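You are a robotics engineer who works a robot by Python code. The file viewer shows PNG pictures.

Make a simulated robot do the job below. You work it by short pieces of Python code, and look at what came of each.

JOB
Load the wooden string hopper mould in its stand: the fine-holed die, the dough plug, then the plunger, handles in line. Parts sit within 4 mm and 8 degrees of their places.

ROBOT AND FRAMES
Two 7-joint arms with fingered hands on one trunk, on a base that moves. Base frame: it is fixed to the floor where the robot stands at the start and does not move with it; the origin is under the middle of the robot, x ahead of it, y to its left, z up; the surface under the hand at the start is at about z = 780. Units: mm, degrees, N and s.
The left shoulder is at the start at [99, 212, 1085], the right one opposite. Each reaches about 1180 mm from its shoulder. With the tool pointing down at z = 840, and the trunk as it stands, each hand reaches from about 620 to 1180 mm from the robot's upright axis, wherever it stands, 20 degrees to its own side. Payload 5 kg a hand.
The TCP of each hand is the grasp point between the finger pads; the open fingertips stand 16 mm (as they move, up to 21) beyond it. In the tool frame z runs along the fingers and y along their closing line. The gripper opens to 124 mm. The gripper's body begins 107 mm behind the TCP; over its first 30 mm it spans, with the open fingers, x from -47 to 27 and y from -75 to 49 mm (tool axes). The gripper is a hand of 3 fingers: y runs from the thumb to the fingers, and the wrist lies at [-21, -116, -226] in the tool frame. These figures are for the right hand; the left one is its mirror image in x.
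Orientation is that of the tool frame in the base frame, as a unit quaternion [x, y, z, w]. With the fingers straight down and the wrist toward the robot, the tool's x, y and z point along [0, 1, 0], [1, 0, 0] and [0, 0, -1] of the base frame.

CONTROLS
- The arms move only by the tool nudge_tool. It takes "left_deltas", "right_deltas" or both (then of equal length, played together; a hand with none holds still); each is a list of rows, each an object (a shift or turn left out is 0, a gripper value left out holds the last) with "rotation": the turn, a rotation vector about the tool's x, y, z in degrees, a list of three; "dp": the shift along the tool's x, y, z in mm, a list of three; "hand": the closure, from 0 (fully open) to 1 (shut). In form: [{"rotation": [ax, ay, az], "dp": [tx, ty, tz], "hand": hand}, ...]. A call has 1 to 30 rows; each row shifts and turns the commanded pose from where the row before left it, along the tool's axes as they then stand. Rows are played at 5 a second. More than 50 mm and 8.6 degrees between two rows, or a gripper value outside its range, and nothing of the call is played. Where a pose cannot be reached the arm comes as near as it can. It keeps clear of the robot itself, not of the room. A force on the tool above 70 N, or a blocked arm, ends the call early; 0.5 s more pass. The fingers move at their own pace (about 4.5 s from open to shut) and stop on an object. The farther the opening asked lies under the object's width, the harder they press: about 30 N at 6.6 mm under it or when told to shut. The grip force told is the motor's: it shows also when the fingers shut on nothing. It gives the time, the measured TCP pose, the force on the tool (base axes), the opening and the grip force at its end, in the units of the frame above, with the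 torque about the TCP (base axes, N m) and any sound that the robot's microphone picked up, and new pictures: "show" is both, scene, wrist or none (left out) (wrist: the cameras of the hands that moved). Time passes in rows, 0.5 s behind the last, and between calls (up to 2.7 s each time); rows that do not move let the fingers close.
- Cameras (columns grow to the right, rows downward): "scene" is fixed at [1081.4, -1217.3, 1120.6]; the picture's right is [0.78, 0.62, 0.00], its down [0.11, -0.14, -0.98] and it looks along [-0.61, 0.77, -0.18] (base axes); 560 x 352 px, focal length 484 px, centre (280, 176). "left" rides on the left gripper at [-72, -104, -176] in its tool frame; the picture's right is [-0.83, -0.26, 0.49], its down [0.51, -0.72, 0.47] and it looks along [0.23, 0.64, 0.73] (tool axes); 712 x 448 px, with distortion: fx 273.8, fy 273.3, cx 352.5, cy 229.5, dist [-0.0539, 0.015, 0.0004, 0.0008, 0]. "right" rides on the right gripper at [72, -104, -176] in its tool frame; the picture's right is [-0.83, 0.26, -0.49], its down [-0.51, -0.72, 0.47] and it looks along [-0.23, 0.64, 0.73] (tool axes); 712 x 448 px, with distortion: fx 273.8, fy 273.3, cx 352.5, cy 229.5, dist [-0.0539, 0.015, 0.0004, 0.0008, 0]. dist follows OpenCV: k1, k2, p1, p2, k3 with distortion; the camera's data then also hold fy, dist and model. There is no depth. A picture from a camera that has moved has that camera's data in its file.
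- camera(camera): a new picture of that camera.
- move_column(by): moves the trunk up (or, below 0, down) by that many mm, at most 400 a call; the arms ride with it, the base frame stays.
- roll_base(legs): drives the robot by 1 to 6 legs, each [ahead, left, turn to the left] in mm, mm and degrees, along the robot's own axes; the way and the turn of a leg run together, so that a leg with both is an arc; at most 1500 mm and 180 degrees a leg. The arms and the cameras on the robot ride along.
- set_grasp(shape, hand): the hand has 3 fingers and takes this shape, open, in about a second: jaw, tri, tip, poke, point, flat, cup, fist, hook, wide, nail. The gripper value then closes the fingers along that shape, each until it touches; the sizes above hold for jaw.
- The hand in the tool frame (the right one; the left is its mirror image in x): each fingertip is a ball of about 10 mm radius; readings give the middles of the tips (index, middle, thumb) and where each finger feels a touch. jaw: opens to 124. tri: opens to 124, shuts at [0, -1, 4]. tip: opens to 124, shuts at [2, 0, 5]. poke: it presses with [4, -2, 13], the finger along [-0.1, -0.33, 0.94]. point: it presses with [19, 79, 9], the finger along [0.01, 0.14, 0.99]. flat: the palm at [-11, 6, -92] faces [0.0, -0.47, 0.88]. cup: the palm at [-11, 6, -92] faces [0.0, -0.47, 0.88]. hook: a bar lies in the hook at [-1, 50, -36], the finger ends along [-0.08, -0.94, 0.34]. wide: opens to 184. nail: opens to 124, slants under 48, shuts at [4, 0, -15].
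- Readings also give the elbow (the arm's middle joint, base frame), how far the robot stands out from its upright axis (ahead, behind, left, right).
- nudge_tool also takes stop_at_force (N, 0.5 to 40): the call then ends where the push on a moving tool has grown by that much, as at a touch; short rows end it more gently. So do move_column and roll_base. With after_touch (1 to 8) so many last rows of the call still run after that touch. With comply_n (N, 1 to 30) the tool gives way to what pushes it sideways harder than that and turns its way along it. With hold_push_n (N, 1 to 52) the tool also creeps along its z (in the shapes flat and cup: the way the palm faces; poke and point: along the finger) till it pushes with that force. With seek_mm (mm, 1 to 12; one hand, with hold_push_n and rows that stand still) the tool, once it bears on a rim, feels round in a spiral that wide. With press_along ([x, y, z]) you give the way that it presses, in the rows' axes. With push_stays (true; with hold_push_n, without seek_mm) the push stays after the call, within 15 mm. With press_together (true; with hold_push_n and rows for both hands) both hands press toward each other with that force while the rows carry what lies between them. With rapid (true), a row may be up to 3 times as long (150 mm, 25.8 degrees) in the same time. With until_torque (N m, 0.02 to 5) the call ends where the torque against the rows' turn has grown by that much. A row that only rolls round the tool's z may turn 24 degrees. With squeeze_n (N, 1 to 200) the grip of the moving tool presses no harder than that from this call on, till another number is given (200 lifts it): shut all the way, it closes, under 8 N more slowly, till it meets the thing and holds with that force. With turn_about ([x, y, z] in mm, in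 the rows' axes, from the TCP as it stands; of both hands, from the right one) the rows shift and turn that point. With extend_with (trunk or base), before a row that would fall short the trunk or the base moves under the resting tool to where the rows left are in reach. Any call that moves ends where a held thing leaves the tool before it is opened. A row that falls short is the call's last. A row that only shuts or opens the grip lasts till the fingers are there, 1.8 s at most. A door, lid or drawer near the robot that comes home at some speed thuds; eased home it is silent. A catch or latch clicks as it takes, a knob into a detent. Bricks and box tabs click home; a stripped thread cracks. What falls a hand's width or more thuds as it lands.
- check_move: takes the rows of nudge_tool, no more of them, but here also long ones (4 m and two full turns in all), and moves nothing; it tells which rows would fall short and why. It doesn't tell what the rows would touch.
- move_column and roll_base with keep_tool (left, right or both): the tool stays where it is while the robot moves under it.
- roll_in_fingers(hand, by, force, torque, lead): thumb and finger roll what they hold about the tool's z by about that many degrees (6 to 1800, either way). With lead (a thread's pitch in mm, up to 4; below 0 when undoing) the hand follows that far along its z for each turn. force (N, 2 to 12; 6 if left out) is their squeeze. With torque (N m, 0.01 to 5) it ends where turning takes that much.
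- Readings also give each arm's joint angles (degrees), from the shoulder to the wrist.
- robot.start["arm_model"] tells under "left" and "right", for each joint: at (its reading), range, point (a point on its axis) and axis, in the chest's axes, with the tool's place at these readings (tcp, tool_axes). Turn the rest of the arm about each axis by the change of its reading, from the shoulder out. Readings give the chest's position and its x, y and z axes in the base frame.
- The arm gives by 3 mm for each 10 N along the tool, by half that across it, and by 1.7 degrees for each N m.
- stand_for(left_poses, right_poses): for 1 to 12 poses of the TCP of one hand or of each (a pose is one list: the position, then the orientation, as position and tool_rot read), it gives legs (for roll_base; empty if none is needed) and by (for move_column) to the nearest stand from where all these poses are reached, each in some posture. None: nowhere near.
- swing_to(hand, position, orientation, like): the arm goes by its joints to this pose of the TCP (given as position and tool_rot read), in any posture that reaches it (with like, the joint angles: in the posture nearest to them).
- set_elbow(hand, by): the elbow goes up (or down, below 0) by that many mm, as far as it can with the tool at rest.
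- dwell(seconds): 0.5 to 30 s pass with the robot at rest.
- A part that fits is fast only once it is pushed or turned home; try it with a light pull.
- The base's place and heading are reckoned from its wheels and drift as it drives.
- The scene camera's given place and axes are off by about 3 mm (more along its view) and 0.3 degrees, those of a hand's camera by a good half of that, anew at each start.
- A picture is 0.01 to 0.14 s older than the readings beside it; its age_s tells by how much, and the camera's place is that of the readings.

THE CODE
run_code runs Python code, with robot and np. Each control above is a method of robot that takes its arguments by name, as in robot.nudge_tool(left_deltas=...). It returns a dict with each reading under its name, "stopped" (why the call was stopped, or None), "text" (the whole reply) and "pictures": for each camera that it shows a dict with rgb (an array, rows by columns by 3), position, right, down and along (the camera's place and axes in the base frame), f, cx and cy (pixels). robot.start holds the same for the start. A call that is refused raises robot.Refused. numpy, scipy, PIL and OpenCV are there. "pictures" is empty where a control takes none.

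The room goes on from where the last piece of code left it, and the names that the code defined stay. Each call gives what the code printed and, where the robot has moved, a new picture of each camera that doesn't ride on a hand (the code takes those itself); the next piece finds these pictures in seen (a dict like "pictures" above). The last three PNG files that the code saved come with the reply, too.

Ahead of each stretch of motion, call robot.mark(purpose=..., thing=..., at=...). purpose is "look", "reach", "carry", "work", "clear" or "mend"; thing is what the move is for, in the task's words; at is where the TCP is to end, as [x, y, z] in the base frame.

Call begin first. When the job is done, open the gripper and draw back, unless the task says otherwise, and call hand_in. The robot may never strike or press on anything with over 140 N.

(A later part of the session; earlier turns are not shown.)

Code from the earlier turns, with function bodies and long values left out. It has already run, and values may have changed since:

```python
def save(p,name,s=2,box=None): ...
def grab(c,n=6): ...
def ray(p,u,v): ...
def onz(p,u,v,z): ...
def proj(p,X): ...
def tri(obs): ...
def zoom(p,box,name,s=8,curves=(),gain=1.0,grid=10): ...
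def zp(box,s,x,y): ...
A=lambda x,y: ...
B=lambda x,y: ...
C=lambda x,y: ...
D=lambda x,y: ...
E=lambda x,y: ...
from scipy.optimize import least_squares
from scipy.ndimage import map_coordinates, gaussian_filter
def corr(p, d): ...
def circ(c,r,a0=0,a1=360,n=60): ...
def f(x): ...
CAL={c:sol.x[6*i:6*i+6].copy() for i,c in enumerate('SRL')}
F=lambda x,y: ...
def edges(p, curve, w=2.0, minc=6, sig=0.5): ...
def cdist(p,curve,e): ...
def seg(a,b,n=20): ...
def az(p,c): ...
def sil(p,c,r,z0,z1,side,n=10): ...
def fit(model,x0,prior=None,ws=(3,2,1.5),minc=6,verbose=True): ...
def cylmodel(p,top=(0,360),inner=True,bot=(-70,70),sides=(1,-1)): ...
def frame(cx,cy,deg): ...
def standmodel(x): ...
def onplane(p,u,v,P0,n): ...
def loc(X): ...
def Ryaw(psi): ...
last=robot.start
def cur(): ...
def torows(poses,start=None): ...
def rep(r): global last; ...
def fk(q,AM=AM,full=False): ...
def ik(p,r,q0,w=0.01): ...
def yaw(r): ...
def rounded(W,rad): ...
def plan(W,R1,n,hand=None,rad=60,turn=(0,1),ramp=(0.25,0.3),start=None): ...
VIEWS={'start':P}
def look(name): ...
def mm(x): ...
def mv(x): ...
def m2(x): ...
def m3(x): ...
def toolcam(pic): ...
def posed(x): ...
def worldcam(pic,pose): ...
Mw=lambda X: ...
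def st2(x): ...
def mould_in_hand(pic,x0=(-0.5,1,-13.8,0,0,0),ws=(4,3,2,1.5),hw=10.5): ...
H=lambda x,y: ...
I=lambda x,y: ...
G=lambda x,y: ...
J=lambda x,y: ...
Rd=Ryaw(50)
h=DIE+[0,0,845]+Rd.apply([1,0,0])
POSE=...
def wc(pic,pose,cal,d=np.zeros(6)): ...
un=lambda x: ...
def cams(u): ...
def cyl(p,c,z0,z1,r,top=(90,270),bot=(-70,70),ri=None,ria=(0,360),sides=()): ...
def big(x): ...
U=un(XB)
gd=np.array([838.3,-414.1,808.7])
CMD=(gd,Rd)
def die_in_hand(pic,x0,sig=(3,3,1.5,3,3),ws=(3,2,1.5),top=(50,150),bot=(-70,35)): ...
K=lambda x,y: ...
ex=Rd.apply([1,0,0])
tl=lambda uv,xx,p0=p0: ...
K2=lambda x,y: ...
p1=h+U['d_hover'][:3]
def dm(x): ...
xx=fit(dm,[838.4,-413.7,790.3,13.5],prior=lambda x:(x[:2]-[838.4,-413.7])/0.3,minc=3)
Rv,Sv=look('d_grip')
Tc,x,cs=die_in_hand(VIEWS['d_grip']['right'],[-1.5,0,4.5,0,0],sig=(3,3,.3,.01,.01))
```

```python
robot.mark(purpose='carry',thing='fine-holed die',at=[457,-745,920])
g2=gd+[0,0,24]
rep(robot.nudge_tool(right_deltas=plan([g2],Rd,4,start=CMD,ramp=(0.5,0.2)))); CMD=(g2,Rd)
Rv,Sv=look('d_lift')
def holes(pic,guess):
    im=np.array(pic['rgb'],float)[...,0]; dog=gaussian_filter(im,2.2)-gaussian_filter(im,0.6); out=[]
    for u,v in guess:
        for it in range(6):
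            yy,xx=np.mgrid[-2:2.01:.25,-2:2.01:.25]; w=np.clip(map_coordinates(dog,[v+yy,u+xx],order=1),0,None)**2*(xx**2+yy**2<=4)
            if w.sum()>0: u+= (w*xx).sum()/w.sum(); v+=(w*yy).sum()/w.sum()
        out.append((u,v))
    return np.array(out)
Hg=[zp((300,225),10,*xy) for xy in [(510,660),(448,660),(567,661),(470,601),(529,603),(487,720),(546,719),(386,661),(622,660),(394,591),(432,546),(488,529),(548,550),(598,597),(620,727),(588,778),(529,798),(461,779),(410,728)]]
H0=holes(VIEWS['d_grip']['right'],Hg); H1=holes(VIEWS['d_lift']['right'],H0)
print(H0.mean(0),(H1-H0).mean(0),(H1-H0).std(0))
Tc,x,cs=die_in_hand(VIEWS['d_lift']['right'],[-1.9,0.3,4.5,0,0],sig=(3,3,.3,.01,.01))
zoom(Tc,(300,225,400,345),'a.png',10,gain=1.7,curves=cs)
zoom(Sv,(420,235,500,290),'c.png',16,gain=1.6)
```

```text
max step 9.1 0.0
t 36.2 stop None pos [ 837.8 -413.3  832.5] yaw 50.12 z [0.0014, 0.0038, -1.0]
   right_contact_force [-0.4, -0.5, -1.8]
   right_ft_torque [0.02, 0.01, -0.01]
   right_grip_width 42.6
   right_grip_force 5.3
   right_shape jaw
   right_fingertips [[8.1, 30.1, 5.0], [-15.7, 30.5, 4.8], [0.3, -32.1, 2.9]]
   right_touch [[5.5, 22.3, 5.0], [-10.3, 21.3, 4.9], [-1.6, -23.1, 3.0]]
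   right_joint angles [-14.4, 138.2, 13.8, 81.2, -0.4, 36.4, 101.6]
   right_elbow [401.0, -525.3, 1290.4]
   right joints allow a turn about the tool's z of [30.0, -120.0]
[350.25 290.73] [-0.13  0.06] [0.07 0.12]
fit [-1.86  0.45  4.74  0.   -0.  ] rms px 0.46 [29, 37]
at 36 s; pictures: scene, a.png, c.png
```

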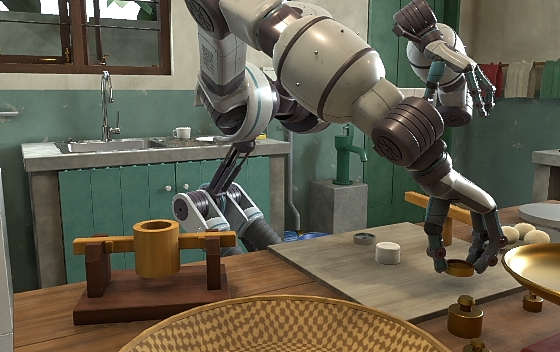

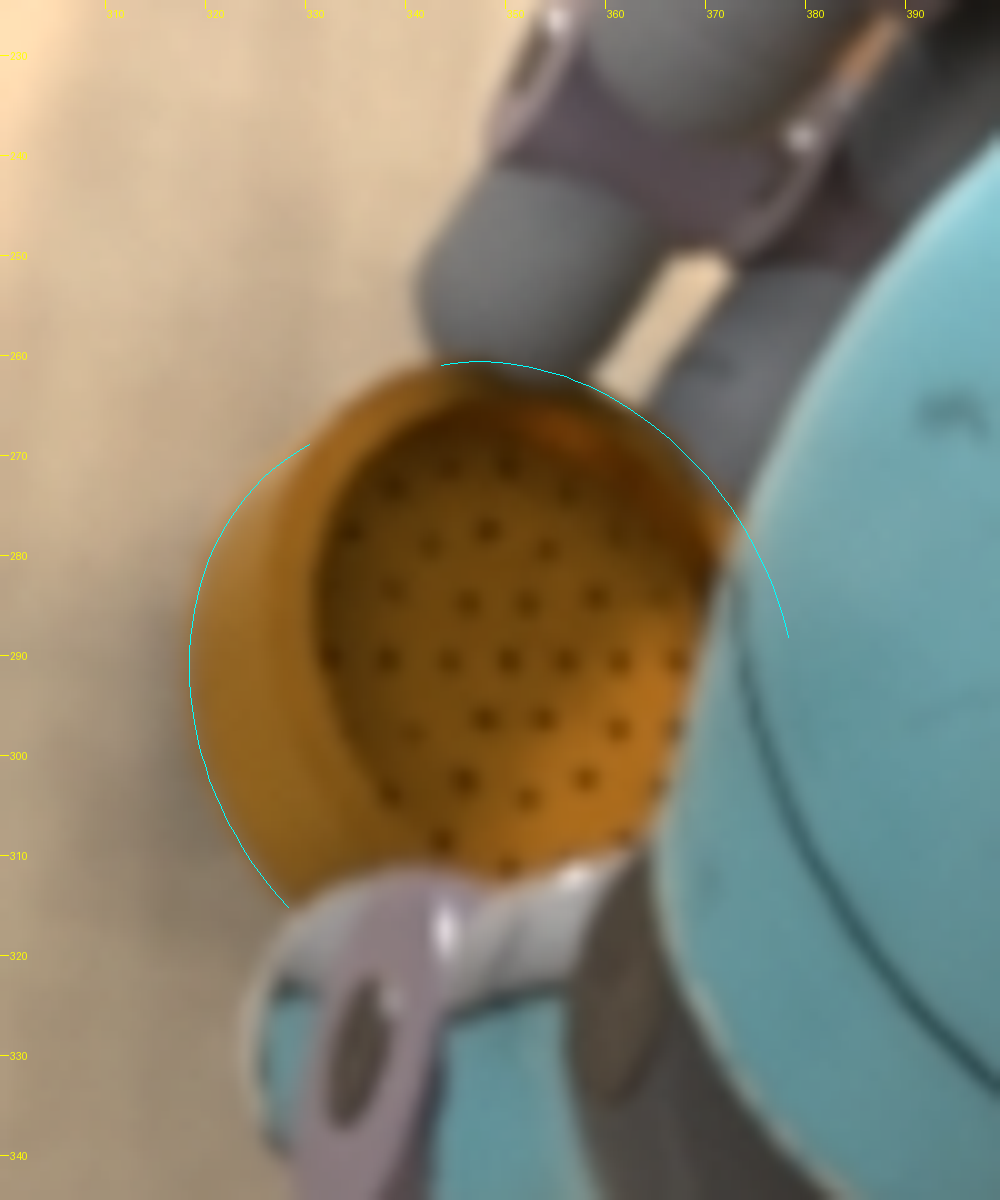

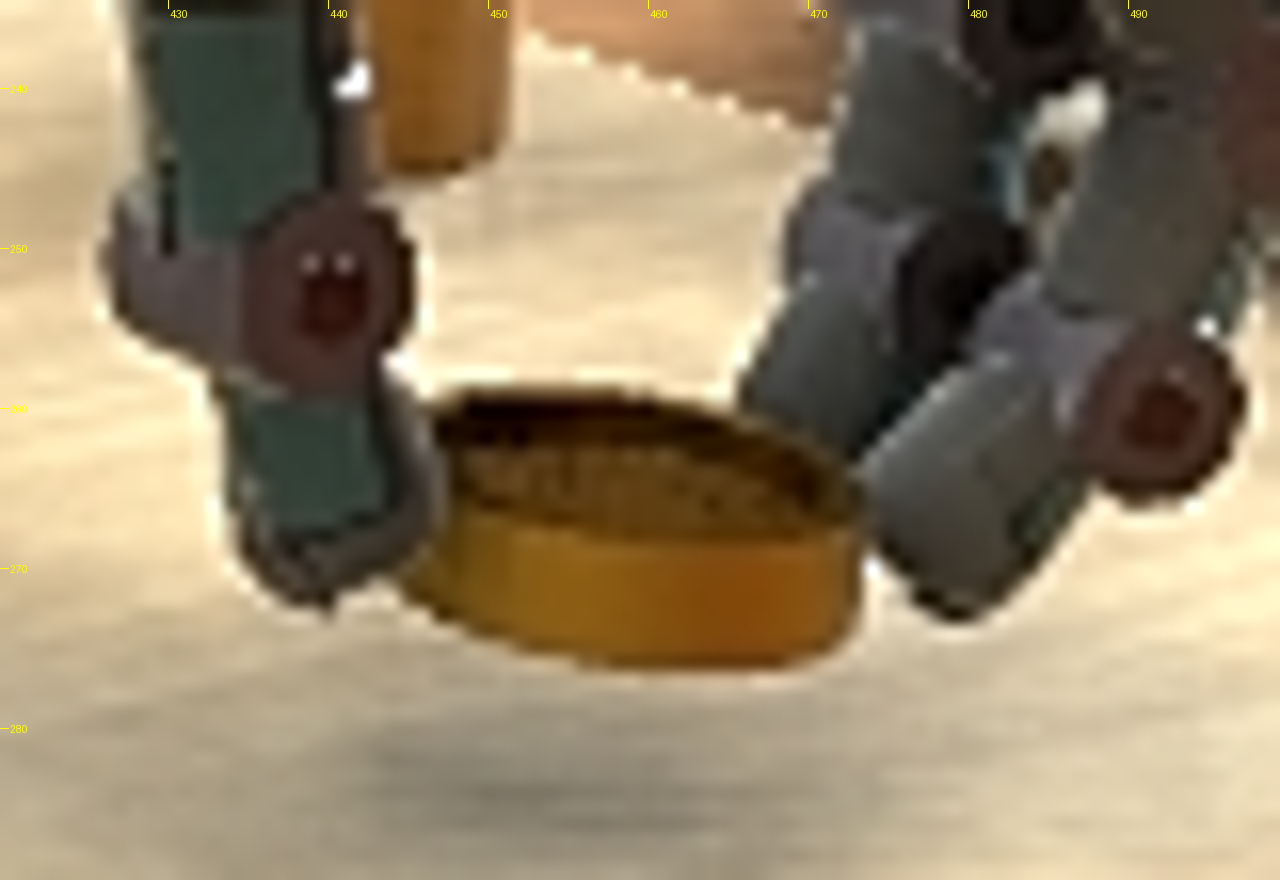

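```python
M3=U['m3'].copy(); Rp=Ryaw(53)
s=np.array([M3[0]+0.9,M3[1],927.5])-Rp.apply([-1.8,0.3,0])
robot.mark(purpose='carry',thing='fine-holed die',at=[s[0],s[1],920])
rows=plan([g2+[-45,-40,128],[s[0],s[1],960],s],Rp,24,start=CMD,rad=[110,45],ramp=(0.2,0.4))
rep(robot.nudge_tool(right_deltas=rows)); CMD=(s,Rp); print(s)
Rv,Sv=look('d_over'); POSE['d_over']=CMD
H1=holes(VIEWS['d_over']['right'],H0); print((H1-H0).mean(0),(H1-H0).std(0))
Tc=toolcam(VIEWS['d_over']['right'])
zoom(Tc,(270,225,400,365),'a.png',9,gain=1.7)
zoom(Sv,(120,190,195,245),'c.png',16,gain=1.6); save(Rv,'b.png',2)
```

```text
max step 34.6 0.2
t 41.3 stop None pos [ 457.4 -745.8  926.3] yaw 52.8 z [-0.0019, 0.0006, -1.0]
   right_contact_force [-0.8, 0.0, -1.0]
   right_ft_torque [0.0, 0.0, -0.01]
   right_grip_width 42.8
   right_grip_force 5.1
   right_shape jaw
   right_fingertips [[9.1, 29.8, 5.0], [-16.4, 29.6, 3.7], [-0.5, -32.0, 4.4]]
   right_touch [[6.3, 23.2, 5.2], [-11.1, 22.2, 4.7], [-1.0, -23.8, 4.5]]
   right_joint angles [51.6, 122.7, -49.0, 88.2, -13.0, 65.4, 80.8]
   right_elbow [58.1, -631.2, 1317.9]
   right joints allow a turn about the tool's z of [80.0, -290.0]
[ 456.91 -745.33  927.5 ]
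[-0.41  0.16] [0.15 0.14]
at 41 s; pictures: scene, a.png, c.png, b.png
```

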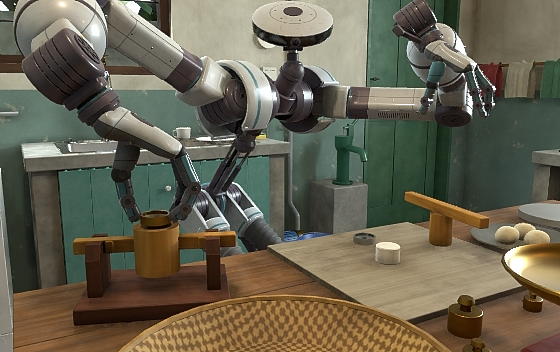

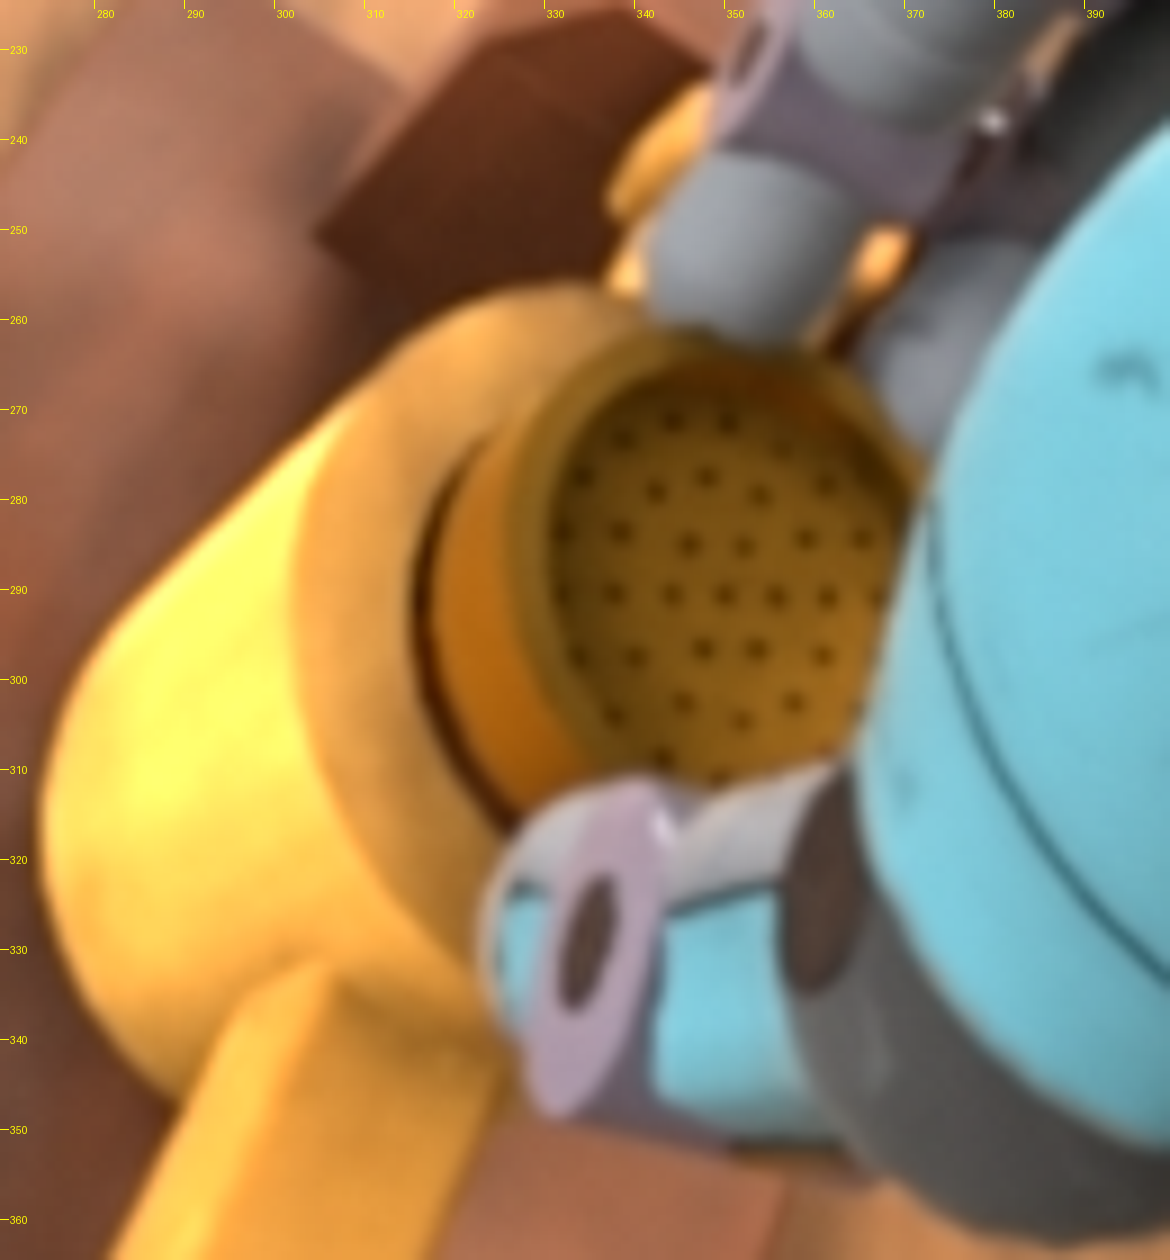

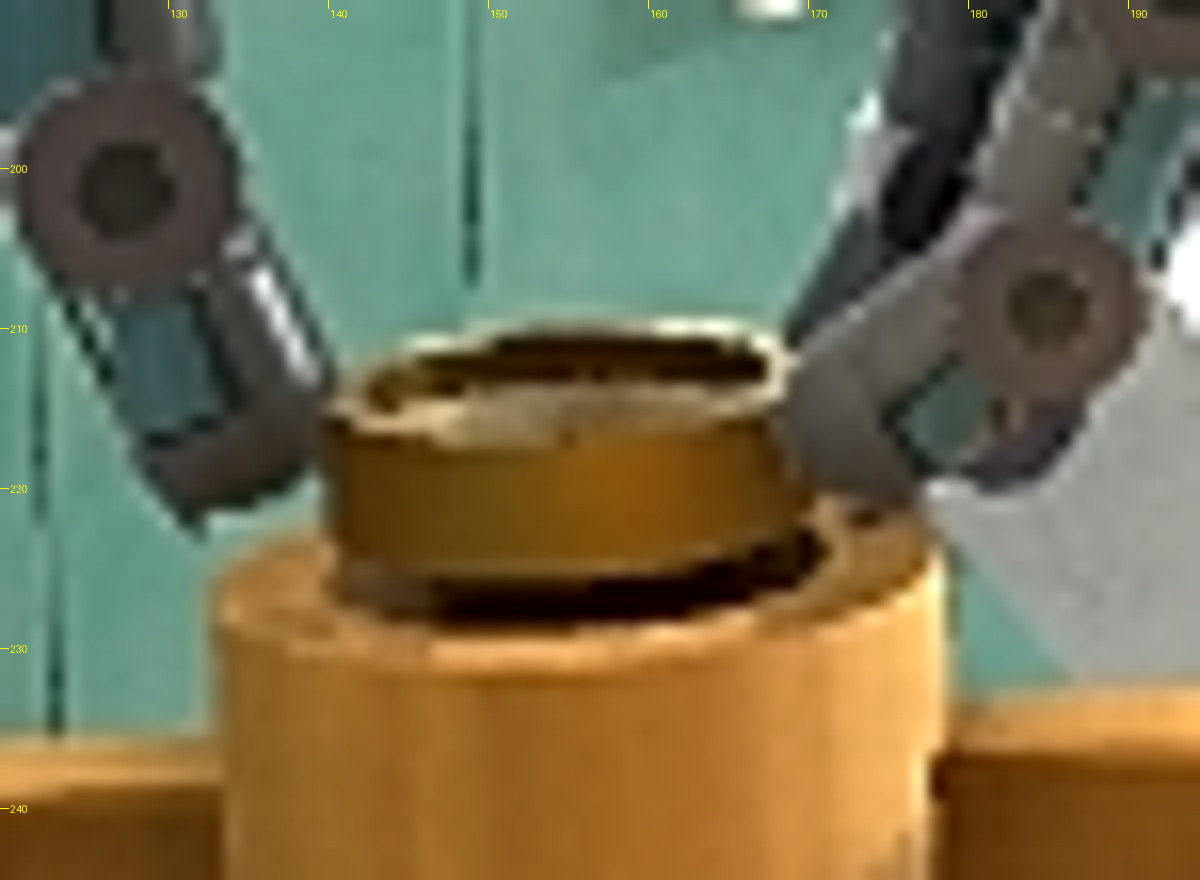

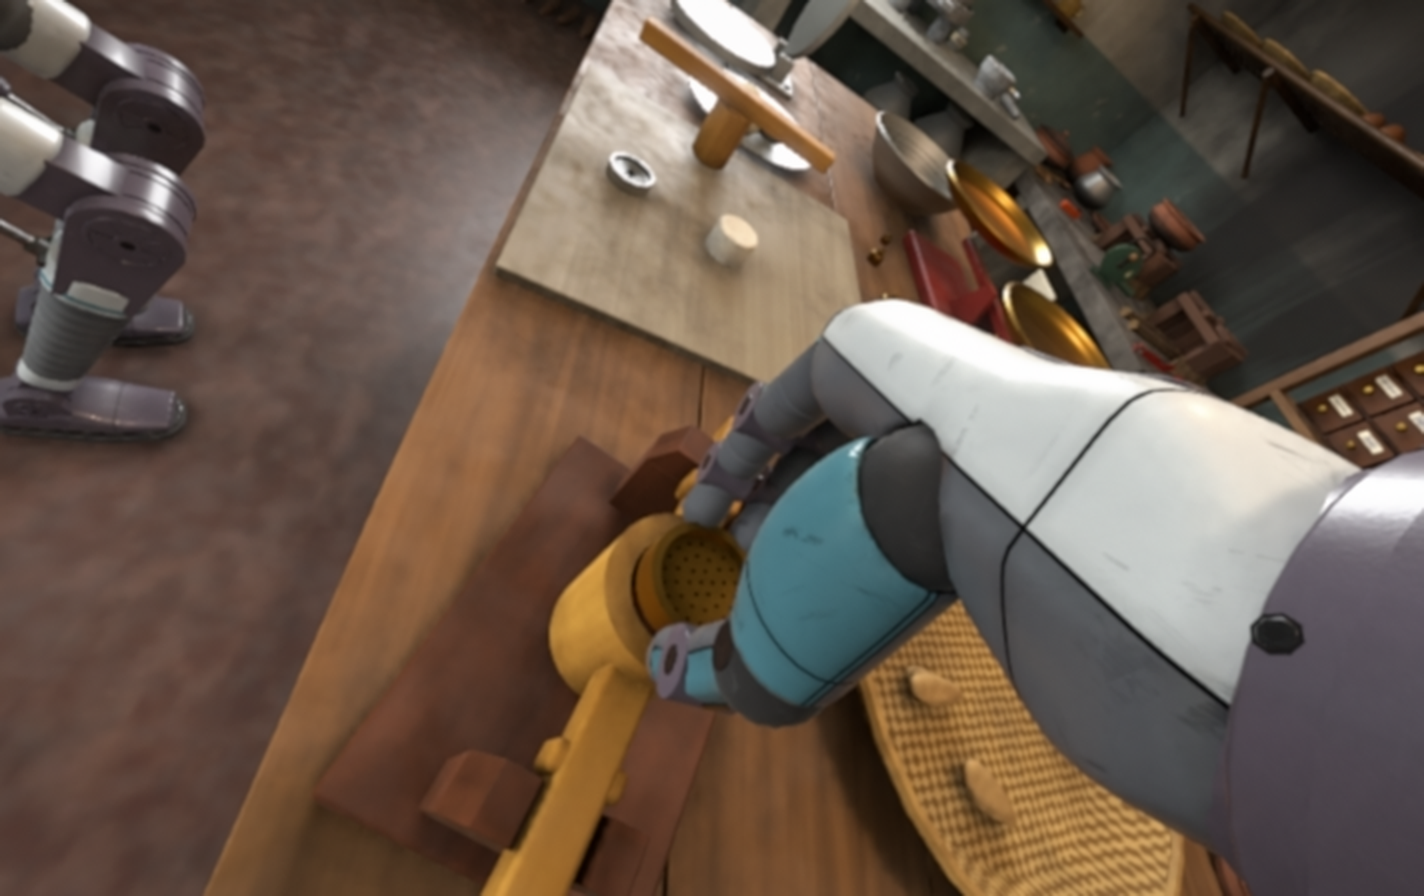

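```python
S0=corr(VIEWS['d_hover']['scene'],CAL['S'])
def relfit(name,pose,z0,ws=(2,1.2,1.0),hd=13.3,showbore=True):
    Sx=corr(VIEWS[name]['scene'],CAL['S']); psi=yaw(pose[1])
    def m(x):
        Wx=wc(VIEWS[name]['right'],pose,CAL['R'],np.r_[x[0:3],0,0,0]); mc=x[3:6]; F=posed(np.r_[mc+x[6:9],x[9:11],0]); rd=x[11]; ro=36.0; ri=x[12]
        ta=lambda a:psi+90-a   # tool angle -> base angle
        o=cyl(S0,mc,mc[2]-75.3,mc[2],ro,ri=24.4,sides=(1,-1))
        o+=[(Wx,circ(mc,ro,ta(35),ta(75),20)),(Wx,circ(mc,ro,ta(-60),ta(15),30)),(Wx,circ(mc-[0,0,75.3],ro,ta(-65),ta(25),30)),(Wx,sil(Wx,mc,ro,mc[2]-70,mc[2]-5,-1,20))]
        if showbore: o+=[(Wx,circ(mc,ri,ta(-60),ta(15),25))]
        o+=[(Wx,F(circ([0,0,0],rd,ta(-65),ta(15),25))),(Wx,F(circ([0,0,hd],rd,ta(-50),ta(55),35)))]
        a=az(Sx,mc)
        o+=[(Sx,F(circ([0,0,0],rd,a-45,a+60,25))),(Sx,F(circ([0,0,hd],rd,a-65,a+45,25))),(Sx,F(seg(circ([0,0,2],rd,a-88,a,2)[0],circ([0,0,8],rd,a-88,a,2)[0],8)))]
        return o
    x0=np.r_[-0.7,0,0.3,M3,0,0,z0,0,0,24.3,24.6]; sg=np.array([1,1,1,.3,.3,.3,3,3,3,1,1,.2,.15])
    x=fit(m,x0,prior=lambda x:(x-x0)/sg,ws=ws,minc=3)
    print('die foot rel. mouth (tool axes)',pose[1].inv().apply(x[6:9]),'tilt',x[9:11])
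    return x,m(x),Sx
x,mdl,Sx=relfit('d_over',CMD,4.5)
Wx=[p for p,c in mdl if p['rgb'] is VIEWS['d_over']['right']['rgb']][0]
zoom(Wx,(270,245,380,355),'a.png',11,gain=1.5,curves=[c for p,c in mdl if p is Wx])
zoom(Sx,(125,200,185,240),'c.png',22,gain=1.7,curves=[c for p,c in mdl if p is not Wx])
```

```text
fit [  -0.34   -0.29   -0.87  457.66 -746.09  904.39   -0.97   -0.87    6.08   -0.87    1.6    24.39   24.69] rms px 0.24 [24, 16, 40, 5, 7, 16, 27, 30, 20, 25, 23, 35, 25, 24, 6]
die foot rel. mouth (tool axes) [ 0.25 -1.28 -6.08] tilt [-0.87  1.6 ]
at 41 s; pictures: a.png, c.png
```

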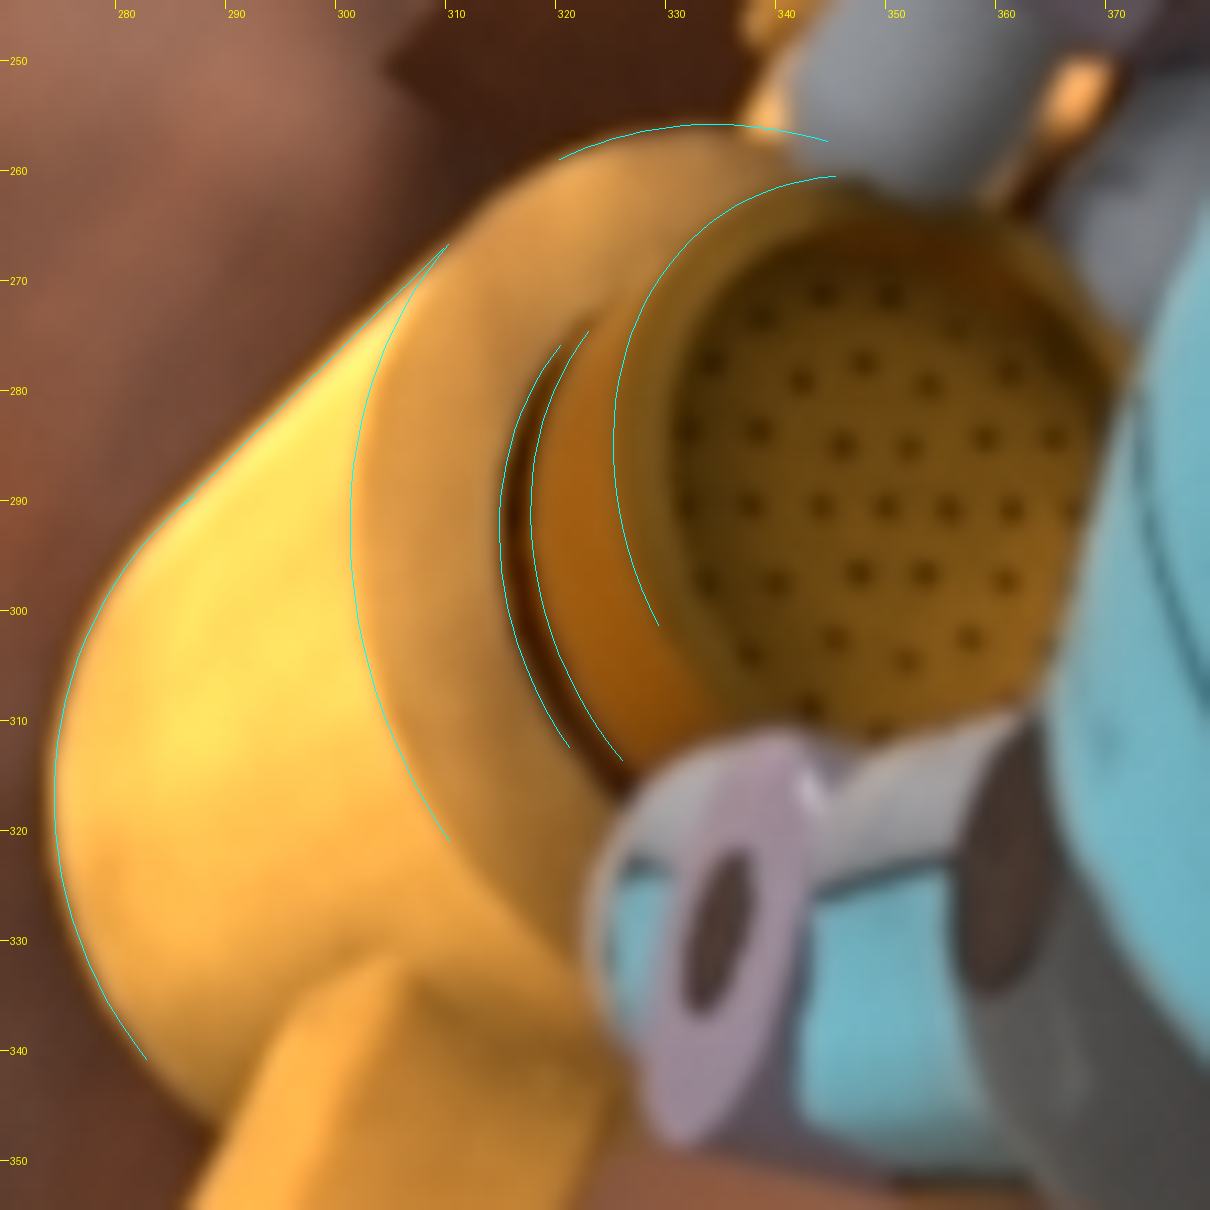

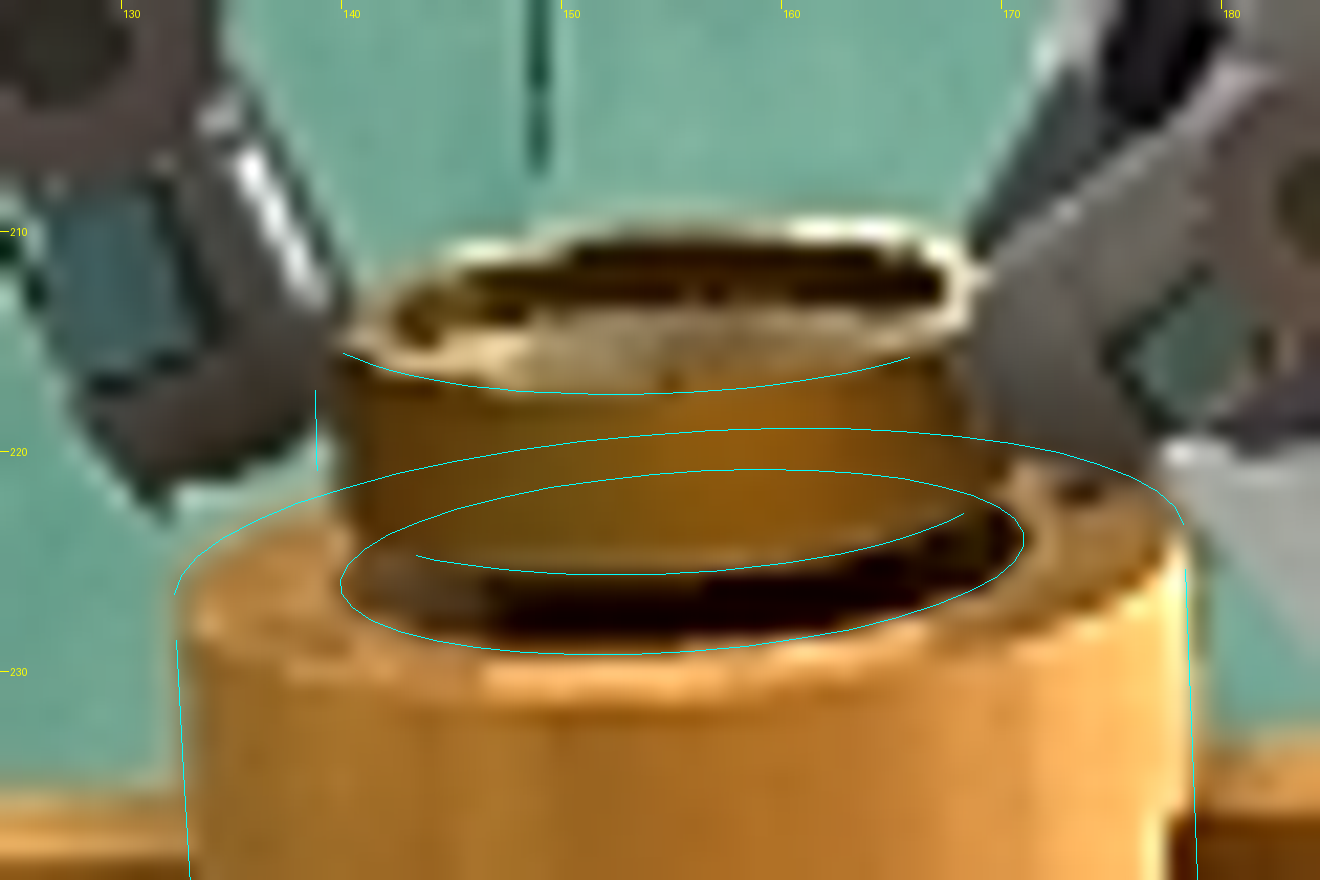

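```python
s1=s+Rp.apply([-0.2,1.0,4.7])
rep(robot.nudge_tool(right_deltas=plan([s1],Rp,3,start=CMD,ramp=(0.1,0.6)))); CMD=(s1,Rp); print(s1)
Rv,Sv=look('d_over2')
H1=holes(VIEWS['d_over2']['right'],H0); print((H1-H0).mean(0),(H1-H0).std(0))
x,mdl,Sx=relfit('d_over2',CMD,1.4,showbore=False)
Wx=[p for p,c in mdl if p['rgb'] is VIEWS['d_over2']['right']['rgb']][0]
zoom(Wx,(270,245,380,355),'a.png',11,gain=1.5)
zoom(Wx,(270,245,380,355),'b.png',11,gain=1.5,curves=[c for p,c in mdl if p is Wx])
zoom(Sx,(125,200,185,240),'c.png',22,gain=1.7)
```

```text
max step 2.3 0.0
t 42.1 stop None pos [ 457.5 -745.5  923.5] yaw 52.8 z [-0.0019, 0.0006, -1.0]
   right_contact_force [-0.2, 0.0, -0.1]
   right_ft_torque [0.01, 0.01, -0.02]
   right_grip_width 42.8
   right_grip_force 4.9
   right_shape jaw
   right_fingertips [[9.1, 29.8, 5.0], [-16.4, 29.6, 3.7], [-0.5, -32.0, 4.4]]
   right_touch [[6.2, 22.4, 5.8], [-11.0, 21.8, 4.3], [-1.1, -24.4, 4.6]]
   right_joint angles [51.5, 122.5, -49.1, 88.4, -13.0, 64.9, 80.7]
   right_elbow [60.8, -630.9, 1315.3]
   right joints allow a turn about the tool's z of [80.0, -290.0]
[ 457.67 -744.65  922.8 ]
[-0.4   0.17] [0.12 0.13]
fit [  -0.33    0.26   -1.    457.74 -745.98  904.41   -1.97    1.11    0.6     0.94    4.58   23.71   24.6 ] rms px 0.32 [24, 16, 40, 5, 7, 17, 27, 30, 20, 21, 35, 25, 7, 8]
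die foot rel. mouth (tool axes) [ 2.24 -0.3  -0.6 ] tilt [0.94 4.58]
at 42 s; pictures: scene, a.png, b.png, c.png
```

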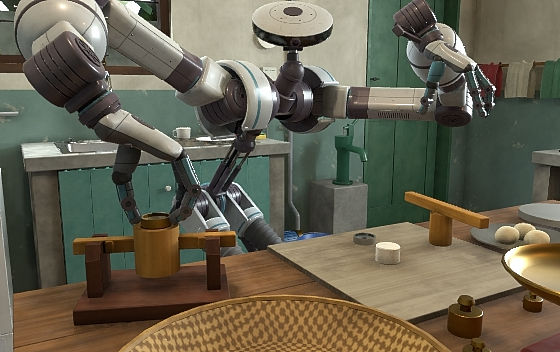

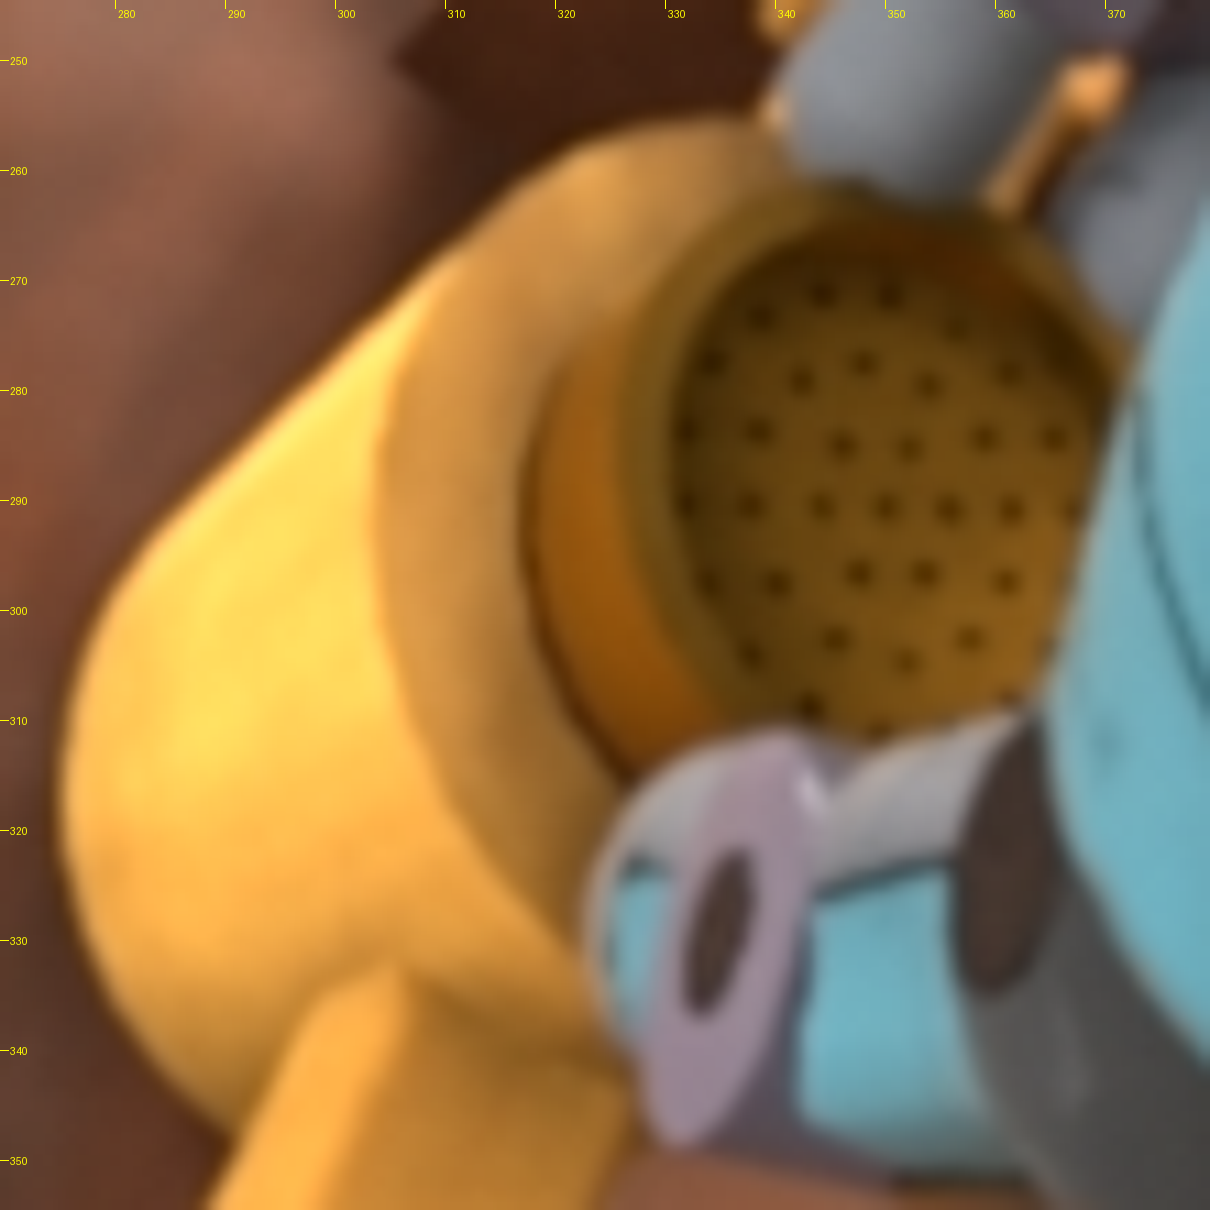

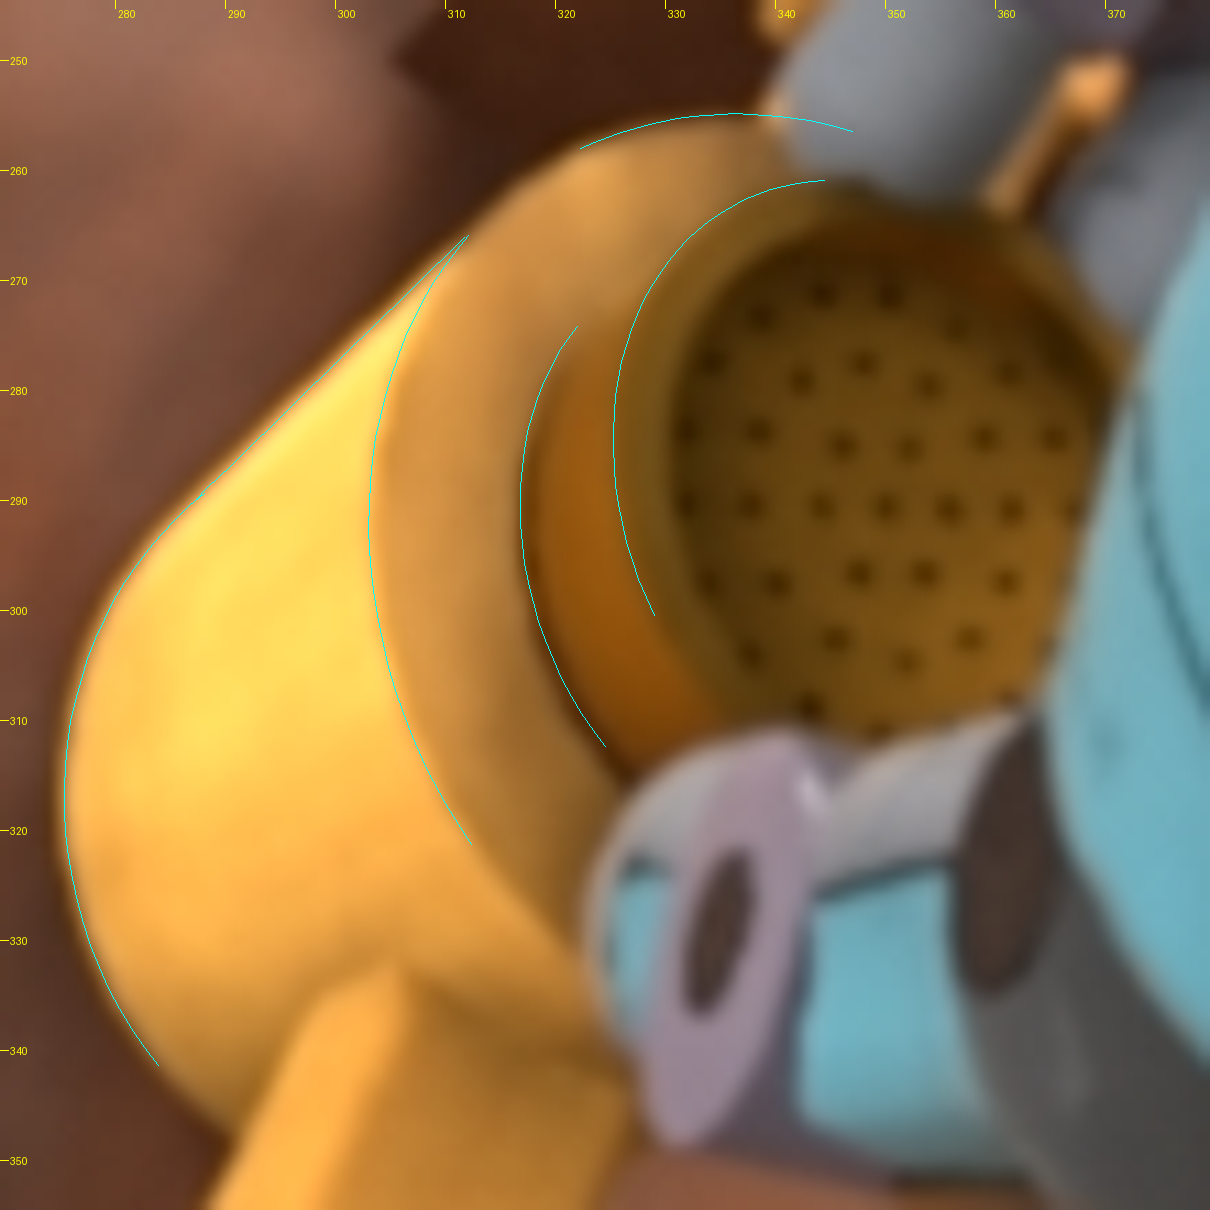

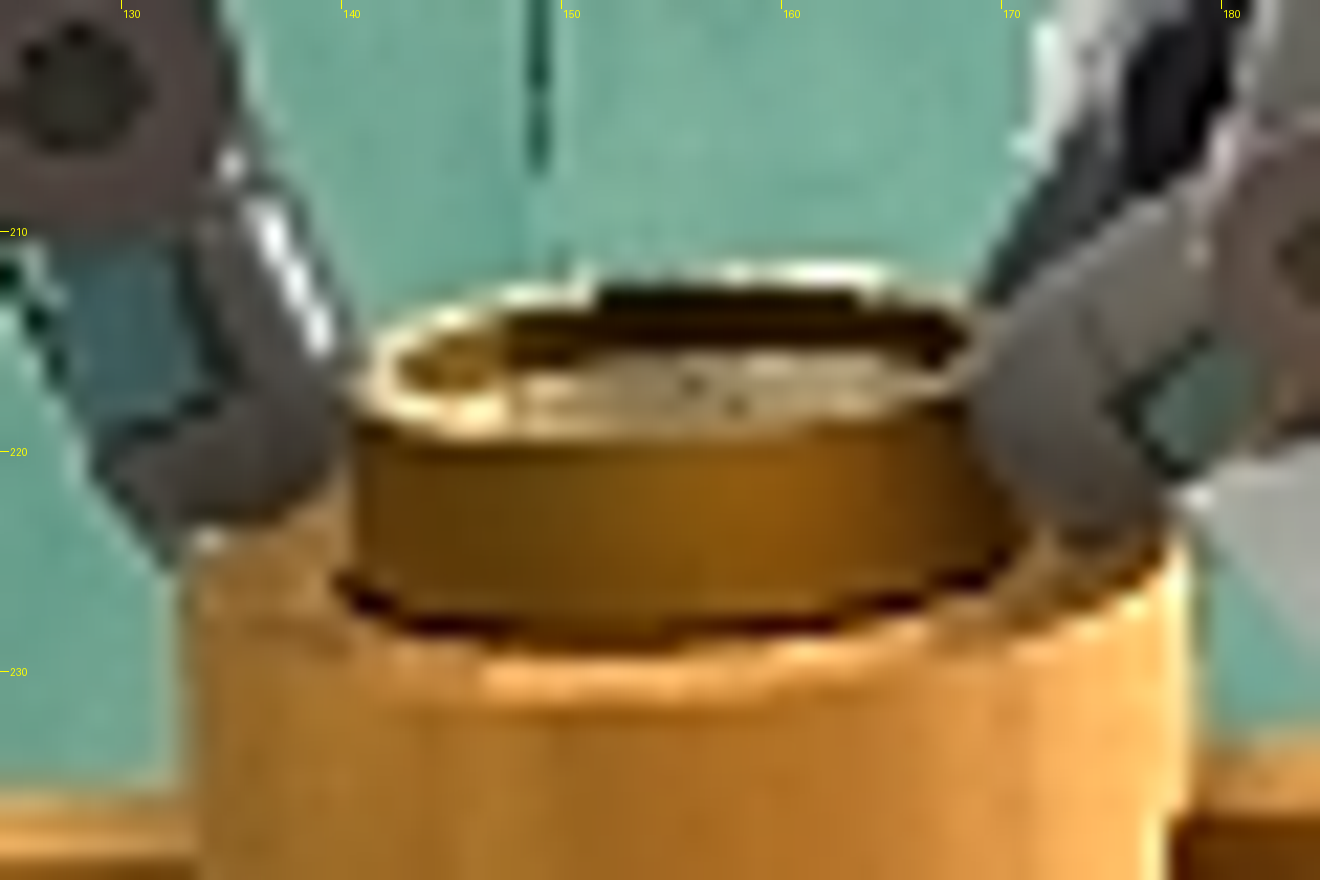

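```python
def gapprof(p,mc,psi,angs,r0=20.5,r1=28.5):
    im=(np.array(p['rgb'],float)[...,0]/255)**2.2; out=[]
    for a in angs:
        rr=np.linspace(r0,r1,81); pr=0
        for da in np.linspace(-5,5,9):
            b=np.radians(psi+90-a-da); q=proj(p,mc+np.c_[rr*np.cos(b),rr*np.sin(b),0*rr]); pr=pr+map_coordinates(im,[q[:,1],q[:,0]],order=3)/9
        from scipy.special import erf
        St=lambda r,c,s:0.5*(1+erf((r-c)/s/2**.5))
        f=lambda x:np.r_[(x[2]*(1-St(rr,x[0],x[4]))+x[3]*St(rr,x[1],x[4])+0.003-pr)/pr.max()*50,(x[4]-0.8)/0.1]
        so=least_squares(f,[23.7,24.7,pr[0],pr[-1],0.8]); out.append([a,so.x[0],so.x[1],so.x[1]-so.x[0],so.x[4]])
    return np.array(out)
print(gapprof(Wx,x[3:6],53,range(-70,31,10)))
xa,mdla,_=relfit('d_over',POSE['d_over'],4.5); Wa=[p for p,c in mdla if p['rgb'] is VIEWS['d_over']['right']['rgb']][0]
print(gapprof(Wa,xa[3:6],53,range(-70,31,10),r0=18.5))
np.set_printoptions(precision=0,linewidth=200)
for nm in ['d_hover','d_over','d_over2']:
    im=VIEWS[nm]['scene']['rgb'][...,0]; print(nm,'cols 136-144 | 166-174'); 
    for v in range(218,230): print(v,im[v,136:145].astype(int),im[v,166:175].astype(int))
np.set_printoptions(precision=2)
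```

```text
[[-70.    23.78  23.99   0.21   0.71]
 [-60.    23.2   25.     1.8    0.94]
 [-50.    23.31  25.11   1.79   0.99]
 [-40.    23.37  25.14   1.76   1.  ]
 [-30.    23.51  25.16   1.65   0.98]
 [-20.    23.64  25.15   1.51   0.92]
 [-10.    23.72  25.27   1.55   1.07]
 [  0.    24.03  25.24   1.22   1.22]
 [ 10.    26.06  26.06   0.     1.06]
 [ 20.    23.95  23.95  -0.     1.91]
 [ 30.    24.07  24.07   0.     1.32]]
fit [  -0.34   -0.29   -0.87  457.66 -746.09  904.39   -0.97   -0.87    6.08   -0.87    1.6    24.39   24.69] rms px 0.24 [24, 16, 40, 5, 7, 16, 27, 30, 20, 25, 23, 35, 25, 24, 6]
die foot rel. mouth (tool axes) [ 0.25 -1.28 -6.08] tilt [-0.87  1.6 ]
[[-70.    22.43  24.73   2.3    1.15]
 [-60.    21.95  24.86   2.91   1.  ]
 [-50.    21.82  24.97   3.15   1.01]
 [-40.    21.9   25.09   3.18   0.98]
 [-30.    22.1   25.01   2.9    0.92]
 [-20.    22.29  25.     2.71   0.8 ]
 [-10.    22.42  25.08   2.66   0.82]
 [  0.    22.75  25.08   2.33   0.89]
 [ 10.    23.38  24.93   1.55   0.82]
 [ 20.    24.56  25.08   0.52   0.74]
 [ 30.    23.01  23.01  -0.     2.1 ]]
d_hover cols 136-144 | 166-174
218 [68 68 67 65 66 66 66 65 65] [73 75 73 72 70 70 69 68 67]
219 [69 70 68 67 68 68 70 66 69] [121 123  84  82  80  78  74  75  73]
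220 [70 73 71 69 72 71 72 75 78] [237 234 231 225 200 193 145 117  83]
221 [ 72  74  76  74  79  86 128 181 208] [212 237 229 220 215 213 209 211 212]
222 [ 80  81  88 153 185 229 227 214 209] [ 65  68 118 197 218 220 204 199 193]
223 [151 182 222 218 202 200 210 215 166] [ 68  65  64  64  72 177 216 209 210]
224 [210 205 204 212 222 233 172 102  93] [ 67  65  71  66  63 110 236 227 220]
225 [199 204 206 209 202 113 108 103  94] [ 64  62  71  62  71 196 236 228 224]
226 [210 210 218 229 143 114 111 106  96] [ 58  59  64  74 195 231 223 218 215]
227 [216 215 215 213 176 116 108 105  95] [ 65 156 186 238 227 224 225 219 217]
228 [204 197 193 199 208 201 136 135  92] [227 224 222 217 220 223 212 180 150]
229 [222 213 202 194 194 197 203 203 186] [227 231 228 179 170 125 140 148 154]
d_over cols 136-144 | 166-174
218 [33 30 28 36 39 41 48 49 50] [60 48 40 50 40 42 42 42 43]
219 [28 24 21 56 37 41 49 52 55] [59 51 44 56 40 44 41 41 41]
220 [18 16 56 97 54 39 50 52 54] [60 58 51 49 44 49 43 39 39]
221 [61 72 84 87 50 41 51 54 54] [62 58 54 50 47 98 82 63 46]
222 [90 91 92 95 59 43 51 53 56] [ 62  60  56  52  77 102  85  45  36]
223 [89 93 97 99 74 47 51 53 56] [65 63 49 37 23 80 96 81 90]
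224 [ 94  93  96  99 107  62  49  53  54] [ 47  19  23  28  18  43 102  90  91]
225 [ 97 106 107 106 100  63  64  59  52] [ 20  19  24  27  24  83 105  92  95]
226 [101 102 109 110  76  61  57  54  49] [19 19 22 28 79 94 87 88 86]
227 [105 107 114 110  90  60  55  51  47] [ 29  69  94 103  96  90  86  82  79]
228 [101  94  98  98 100  99  91  70  46] [137 109  96  93  88  82  97 134 163]
229 [101 101 100  93  93 116 111 106  97] [132 110 103 111 113 140 151 152 154]
d_over2 cols 136-144 | 166-174
218 [ 41  38  41  42  39  77 124 159 157] [51 29 21 43 47 48 49 50 51]
219 [41 37 37 40 44 31 38 74 92] [47 42 30 40 44 44 46 46 48]
220 [40 35 36 37 47 41 45 45 41] [52 46 38 40 44 39 42 44 44]
221 [37 34 34 36 63 43 52 52 51] [54 48 40 33 45 43 42 42 42]
222 [36 32 34 59 79 47 53 54 53] [55 49 41 36 33 47 47 43 38]
223 [36 40 75 93 86 50 54 54 54] [56 50 43 38 35 47 55 48 45]
224 [72 83 84 85 90 54 54 55 54] [57 50 44 39 35 43 74 42 33]
225 [80 84 91 89 85 58 57 56 56] [57 52 46 40 25 68 83 68 56]
226 [82 82 90 99 43 42 62 58 57] [62 39 26 22 68 81 72 60 68]
227 [86 86 97 97 73 21 24 53 61] [32 71 93 97 81 72 74 65 69]
228 [77 76 80 82 86 89 65 39 23] [135 107  93  92  85  75  90 130 161]
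229 [ 84  86  87  81  82 100 101 114 102] [127 108 100 108 110 139 150 148 153]
at 42 s; pictures: none, as the robot has not moved
```

```python
rows=[{'dp':[0,-0.5,0.4]},{'dp':[0,0,1.1]},{'dp':[0,0,1.1]},{'dp':[0,0,0.8]},{},{}]
rep(robot.nudge_tool(right_deltas=rows)); s2=s1+Rp.apply([0,-0.5,3.4]); CMD=(s2,Rp); print(s2)
Rv,Sv=look('d_in')
H1=holes(VIEWS['d_in']['right'],H0); print((H1-H0).mean(0),(H1-H0).std(0))
zoom(Rv,(270,245,380,355),'a.png',11,gain=1.5)
zoom(Sv,(125,200,185,240),'c.png',22,gain=1.7)
```

```text
t 43.4 stop None pos [ 457.  -745.   920.6] yaw 52.8 z [-0.0013, 0.0025, -1.0]
   left_mean force [0.06, -0.14, -0.02]
   right_contact_force [-0.1, 0.1, 2.1]
   right_mean force [-0.22, -0.26, 2.29]
   right_ft_torque [0.09, -0.03, 0.01]
   right_grip_width 42.8
   right_grip_force 4.3
   right_shape jaw
   right_fingertips [[8.2, 30.4, 5.2], [-16.4, 29.6, 3.7], [-0.5, -32.0, 4.4]]
   right_touch [[9.8, 26.0, 9.4], [-11.0, 22.1, 4.3], [-0.6, -24.5, 4.1]]
   right_joint angles [51.5, 122.3, -49.3, 88.2, -13.0, 64.9, 80.5]
   right_elbow [61.4, -630.8, 1315.1]
   right joints allow a turn about the tool's z of [80.0, -290.0]
[ 457.37 -745.05  919.4 ]
[-0.4   0.21] [0.13 0.14]
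at 43 s; pictures: scene, a.png, c.png
```

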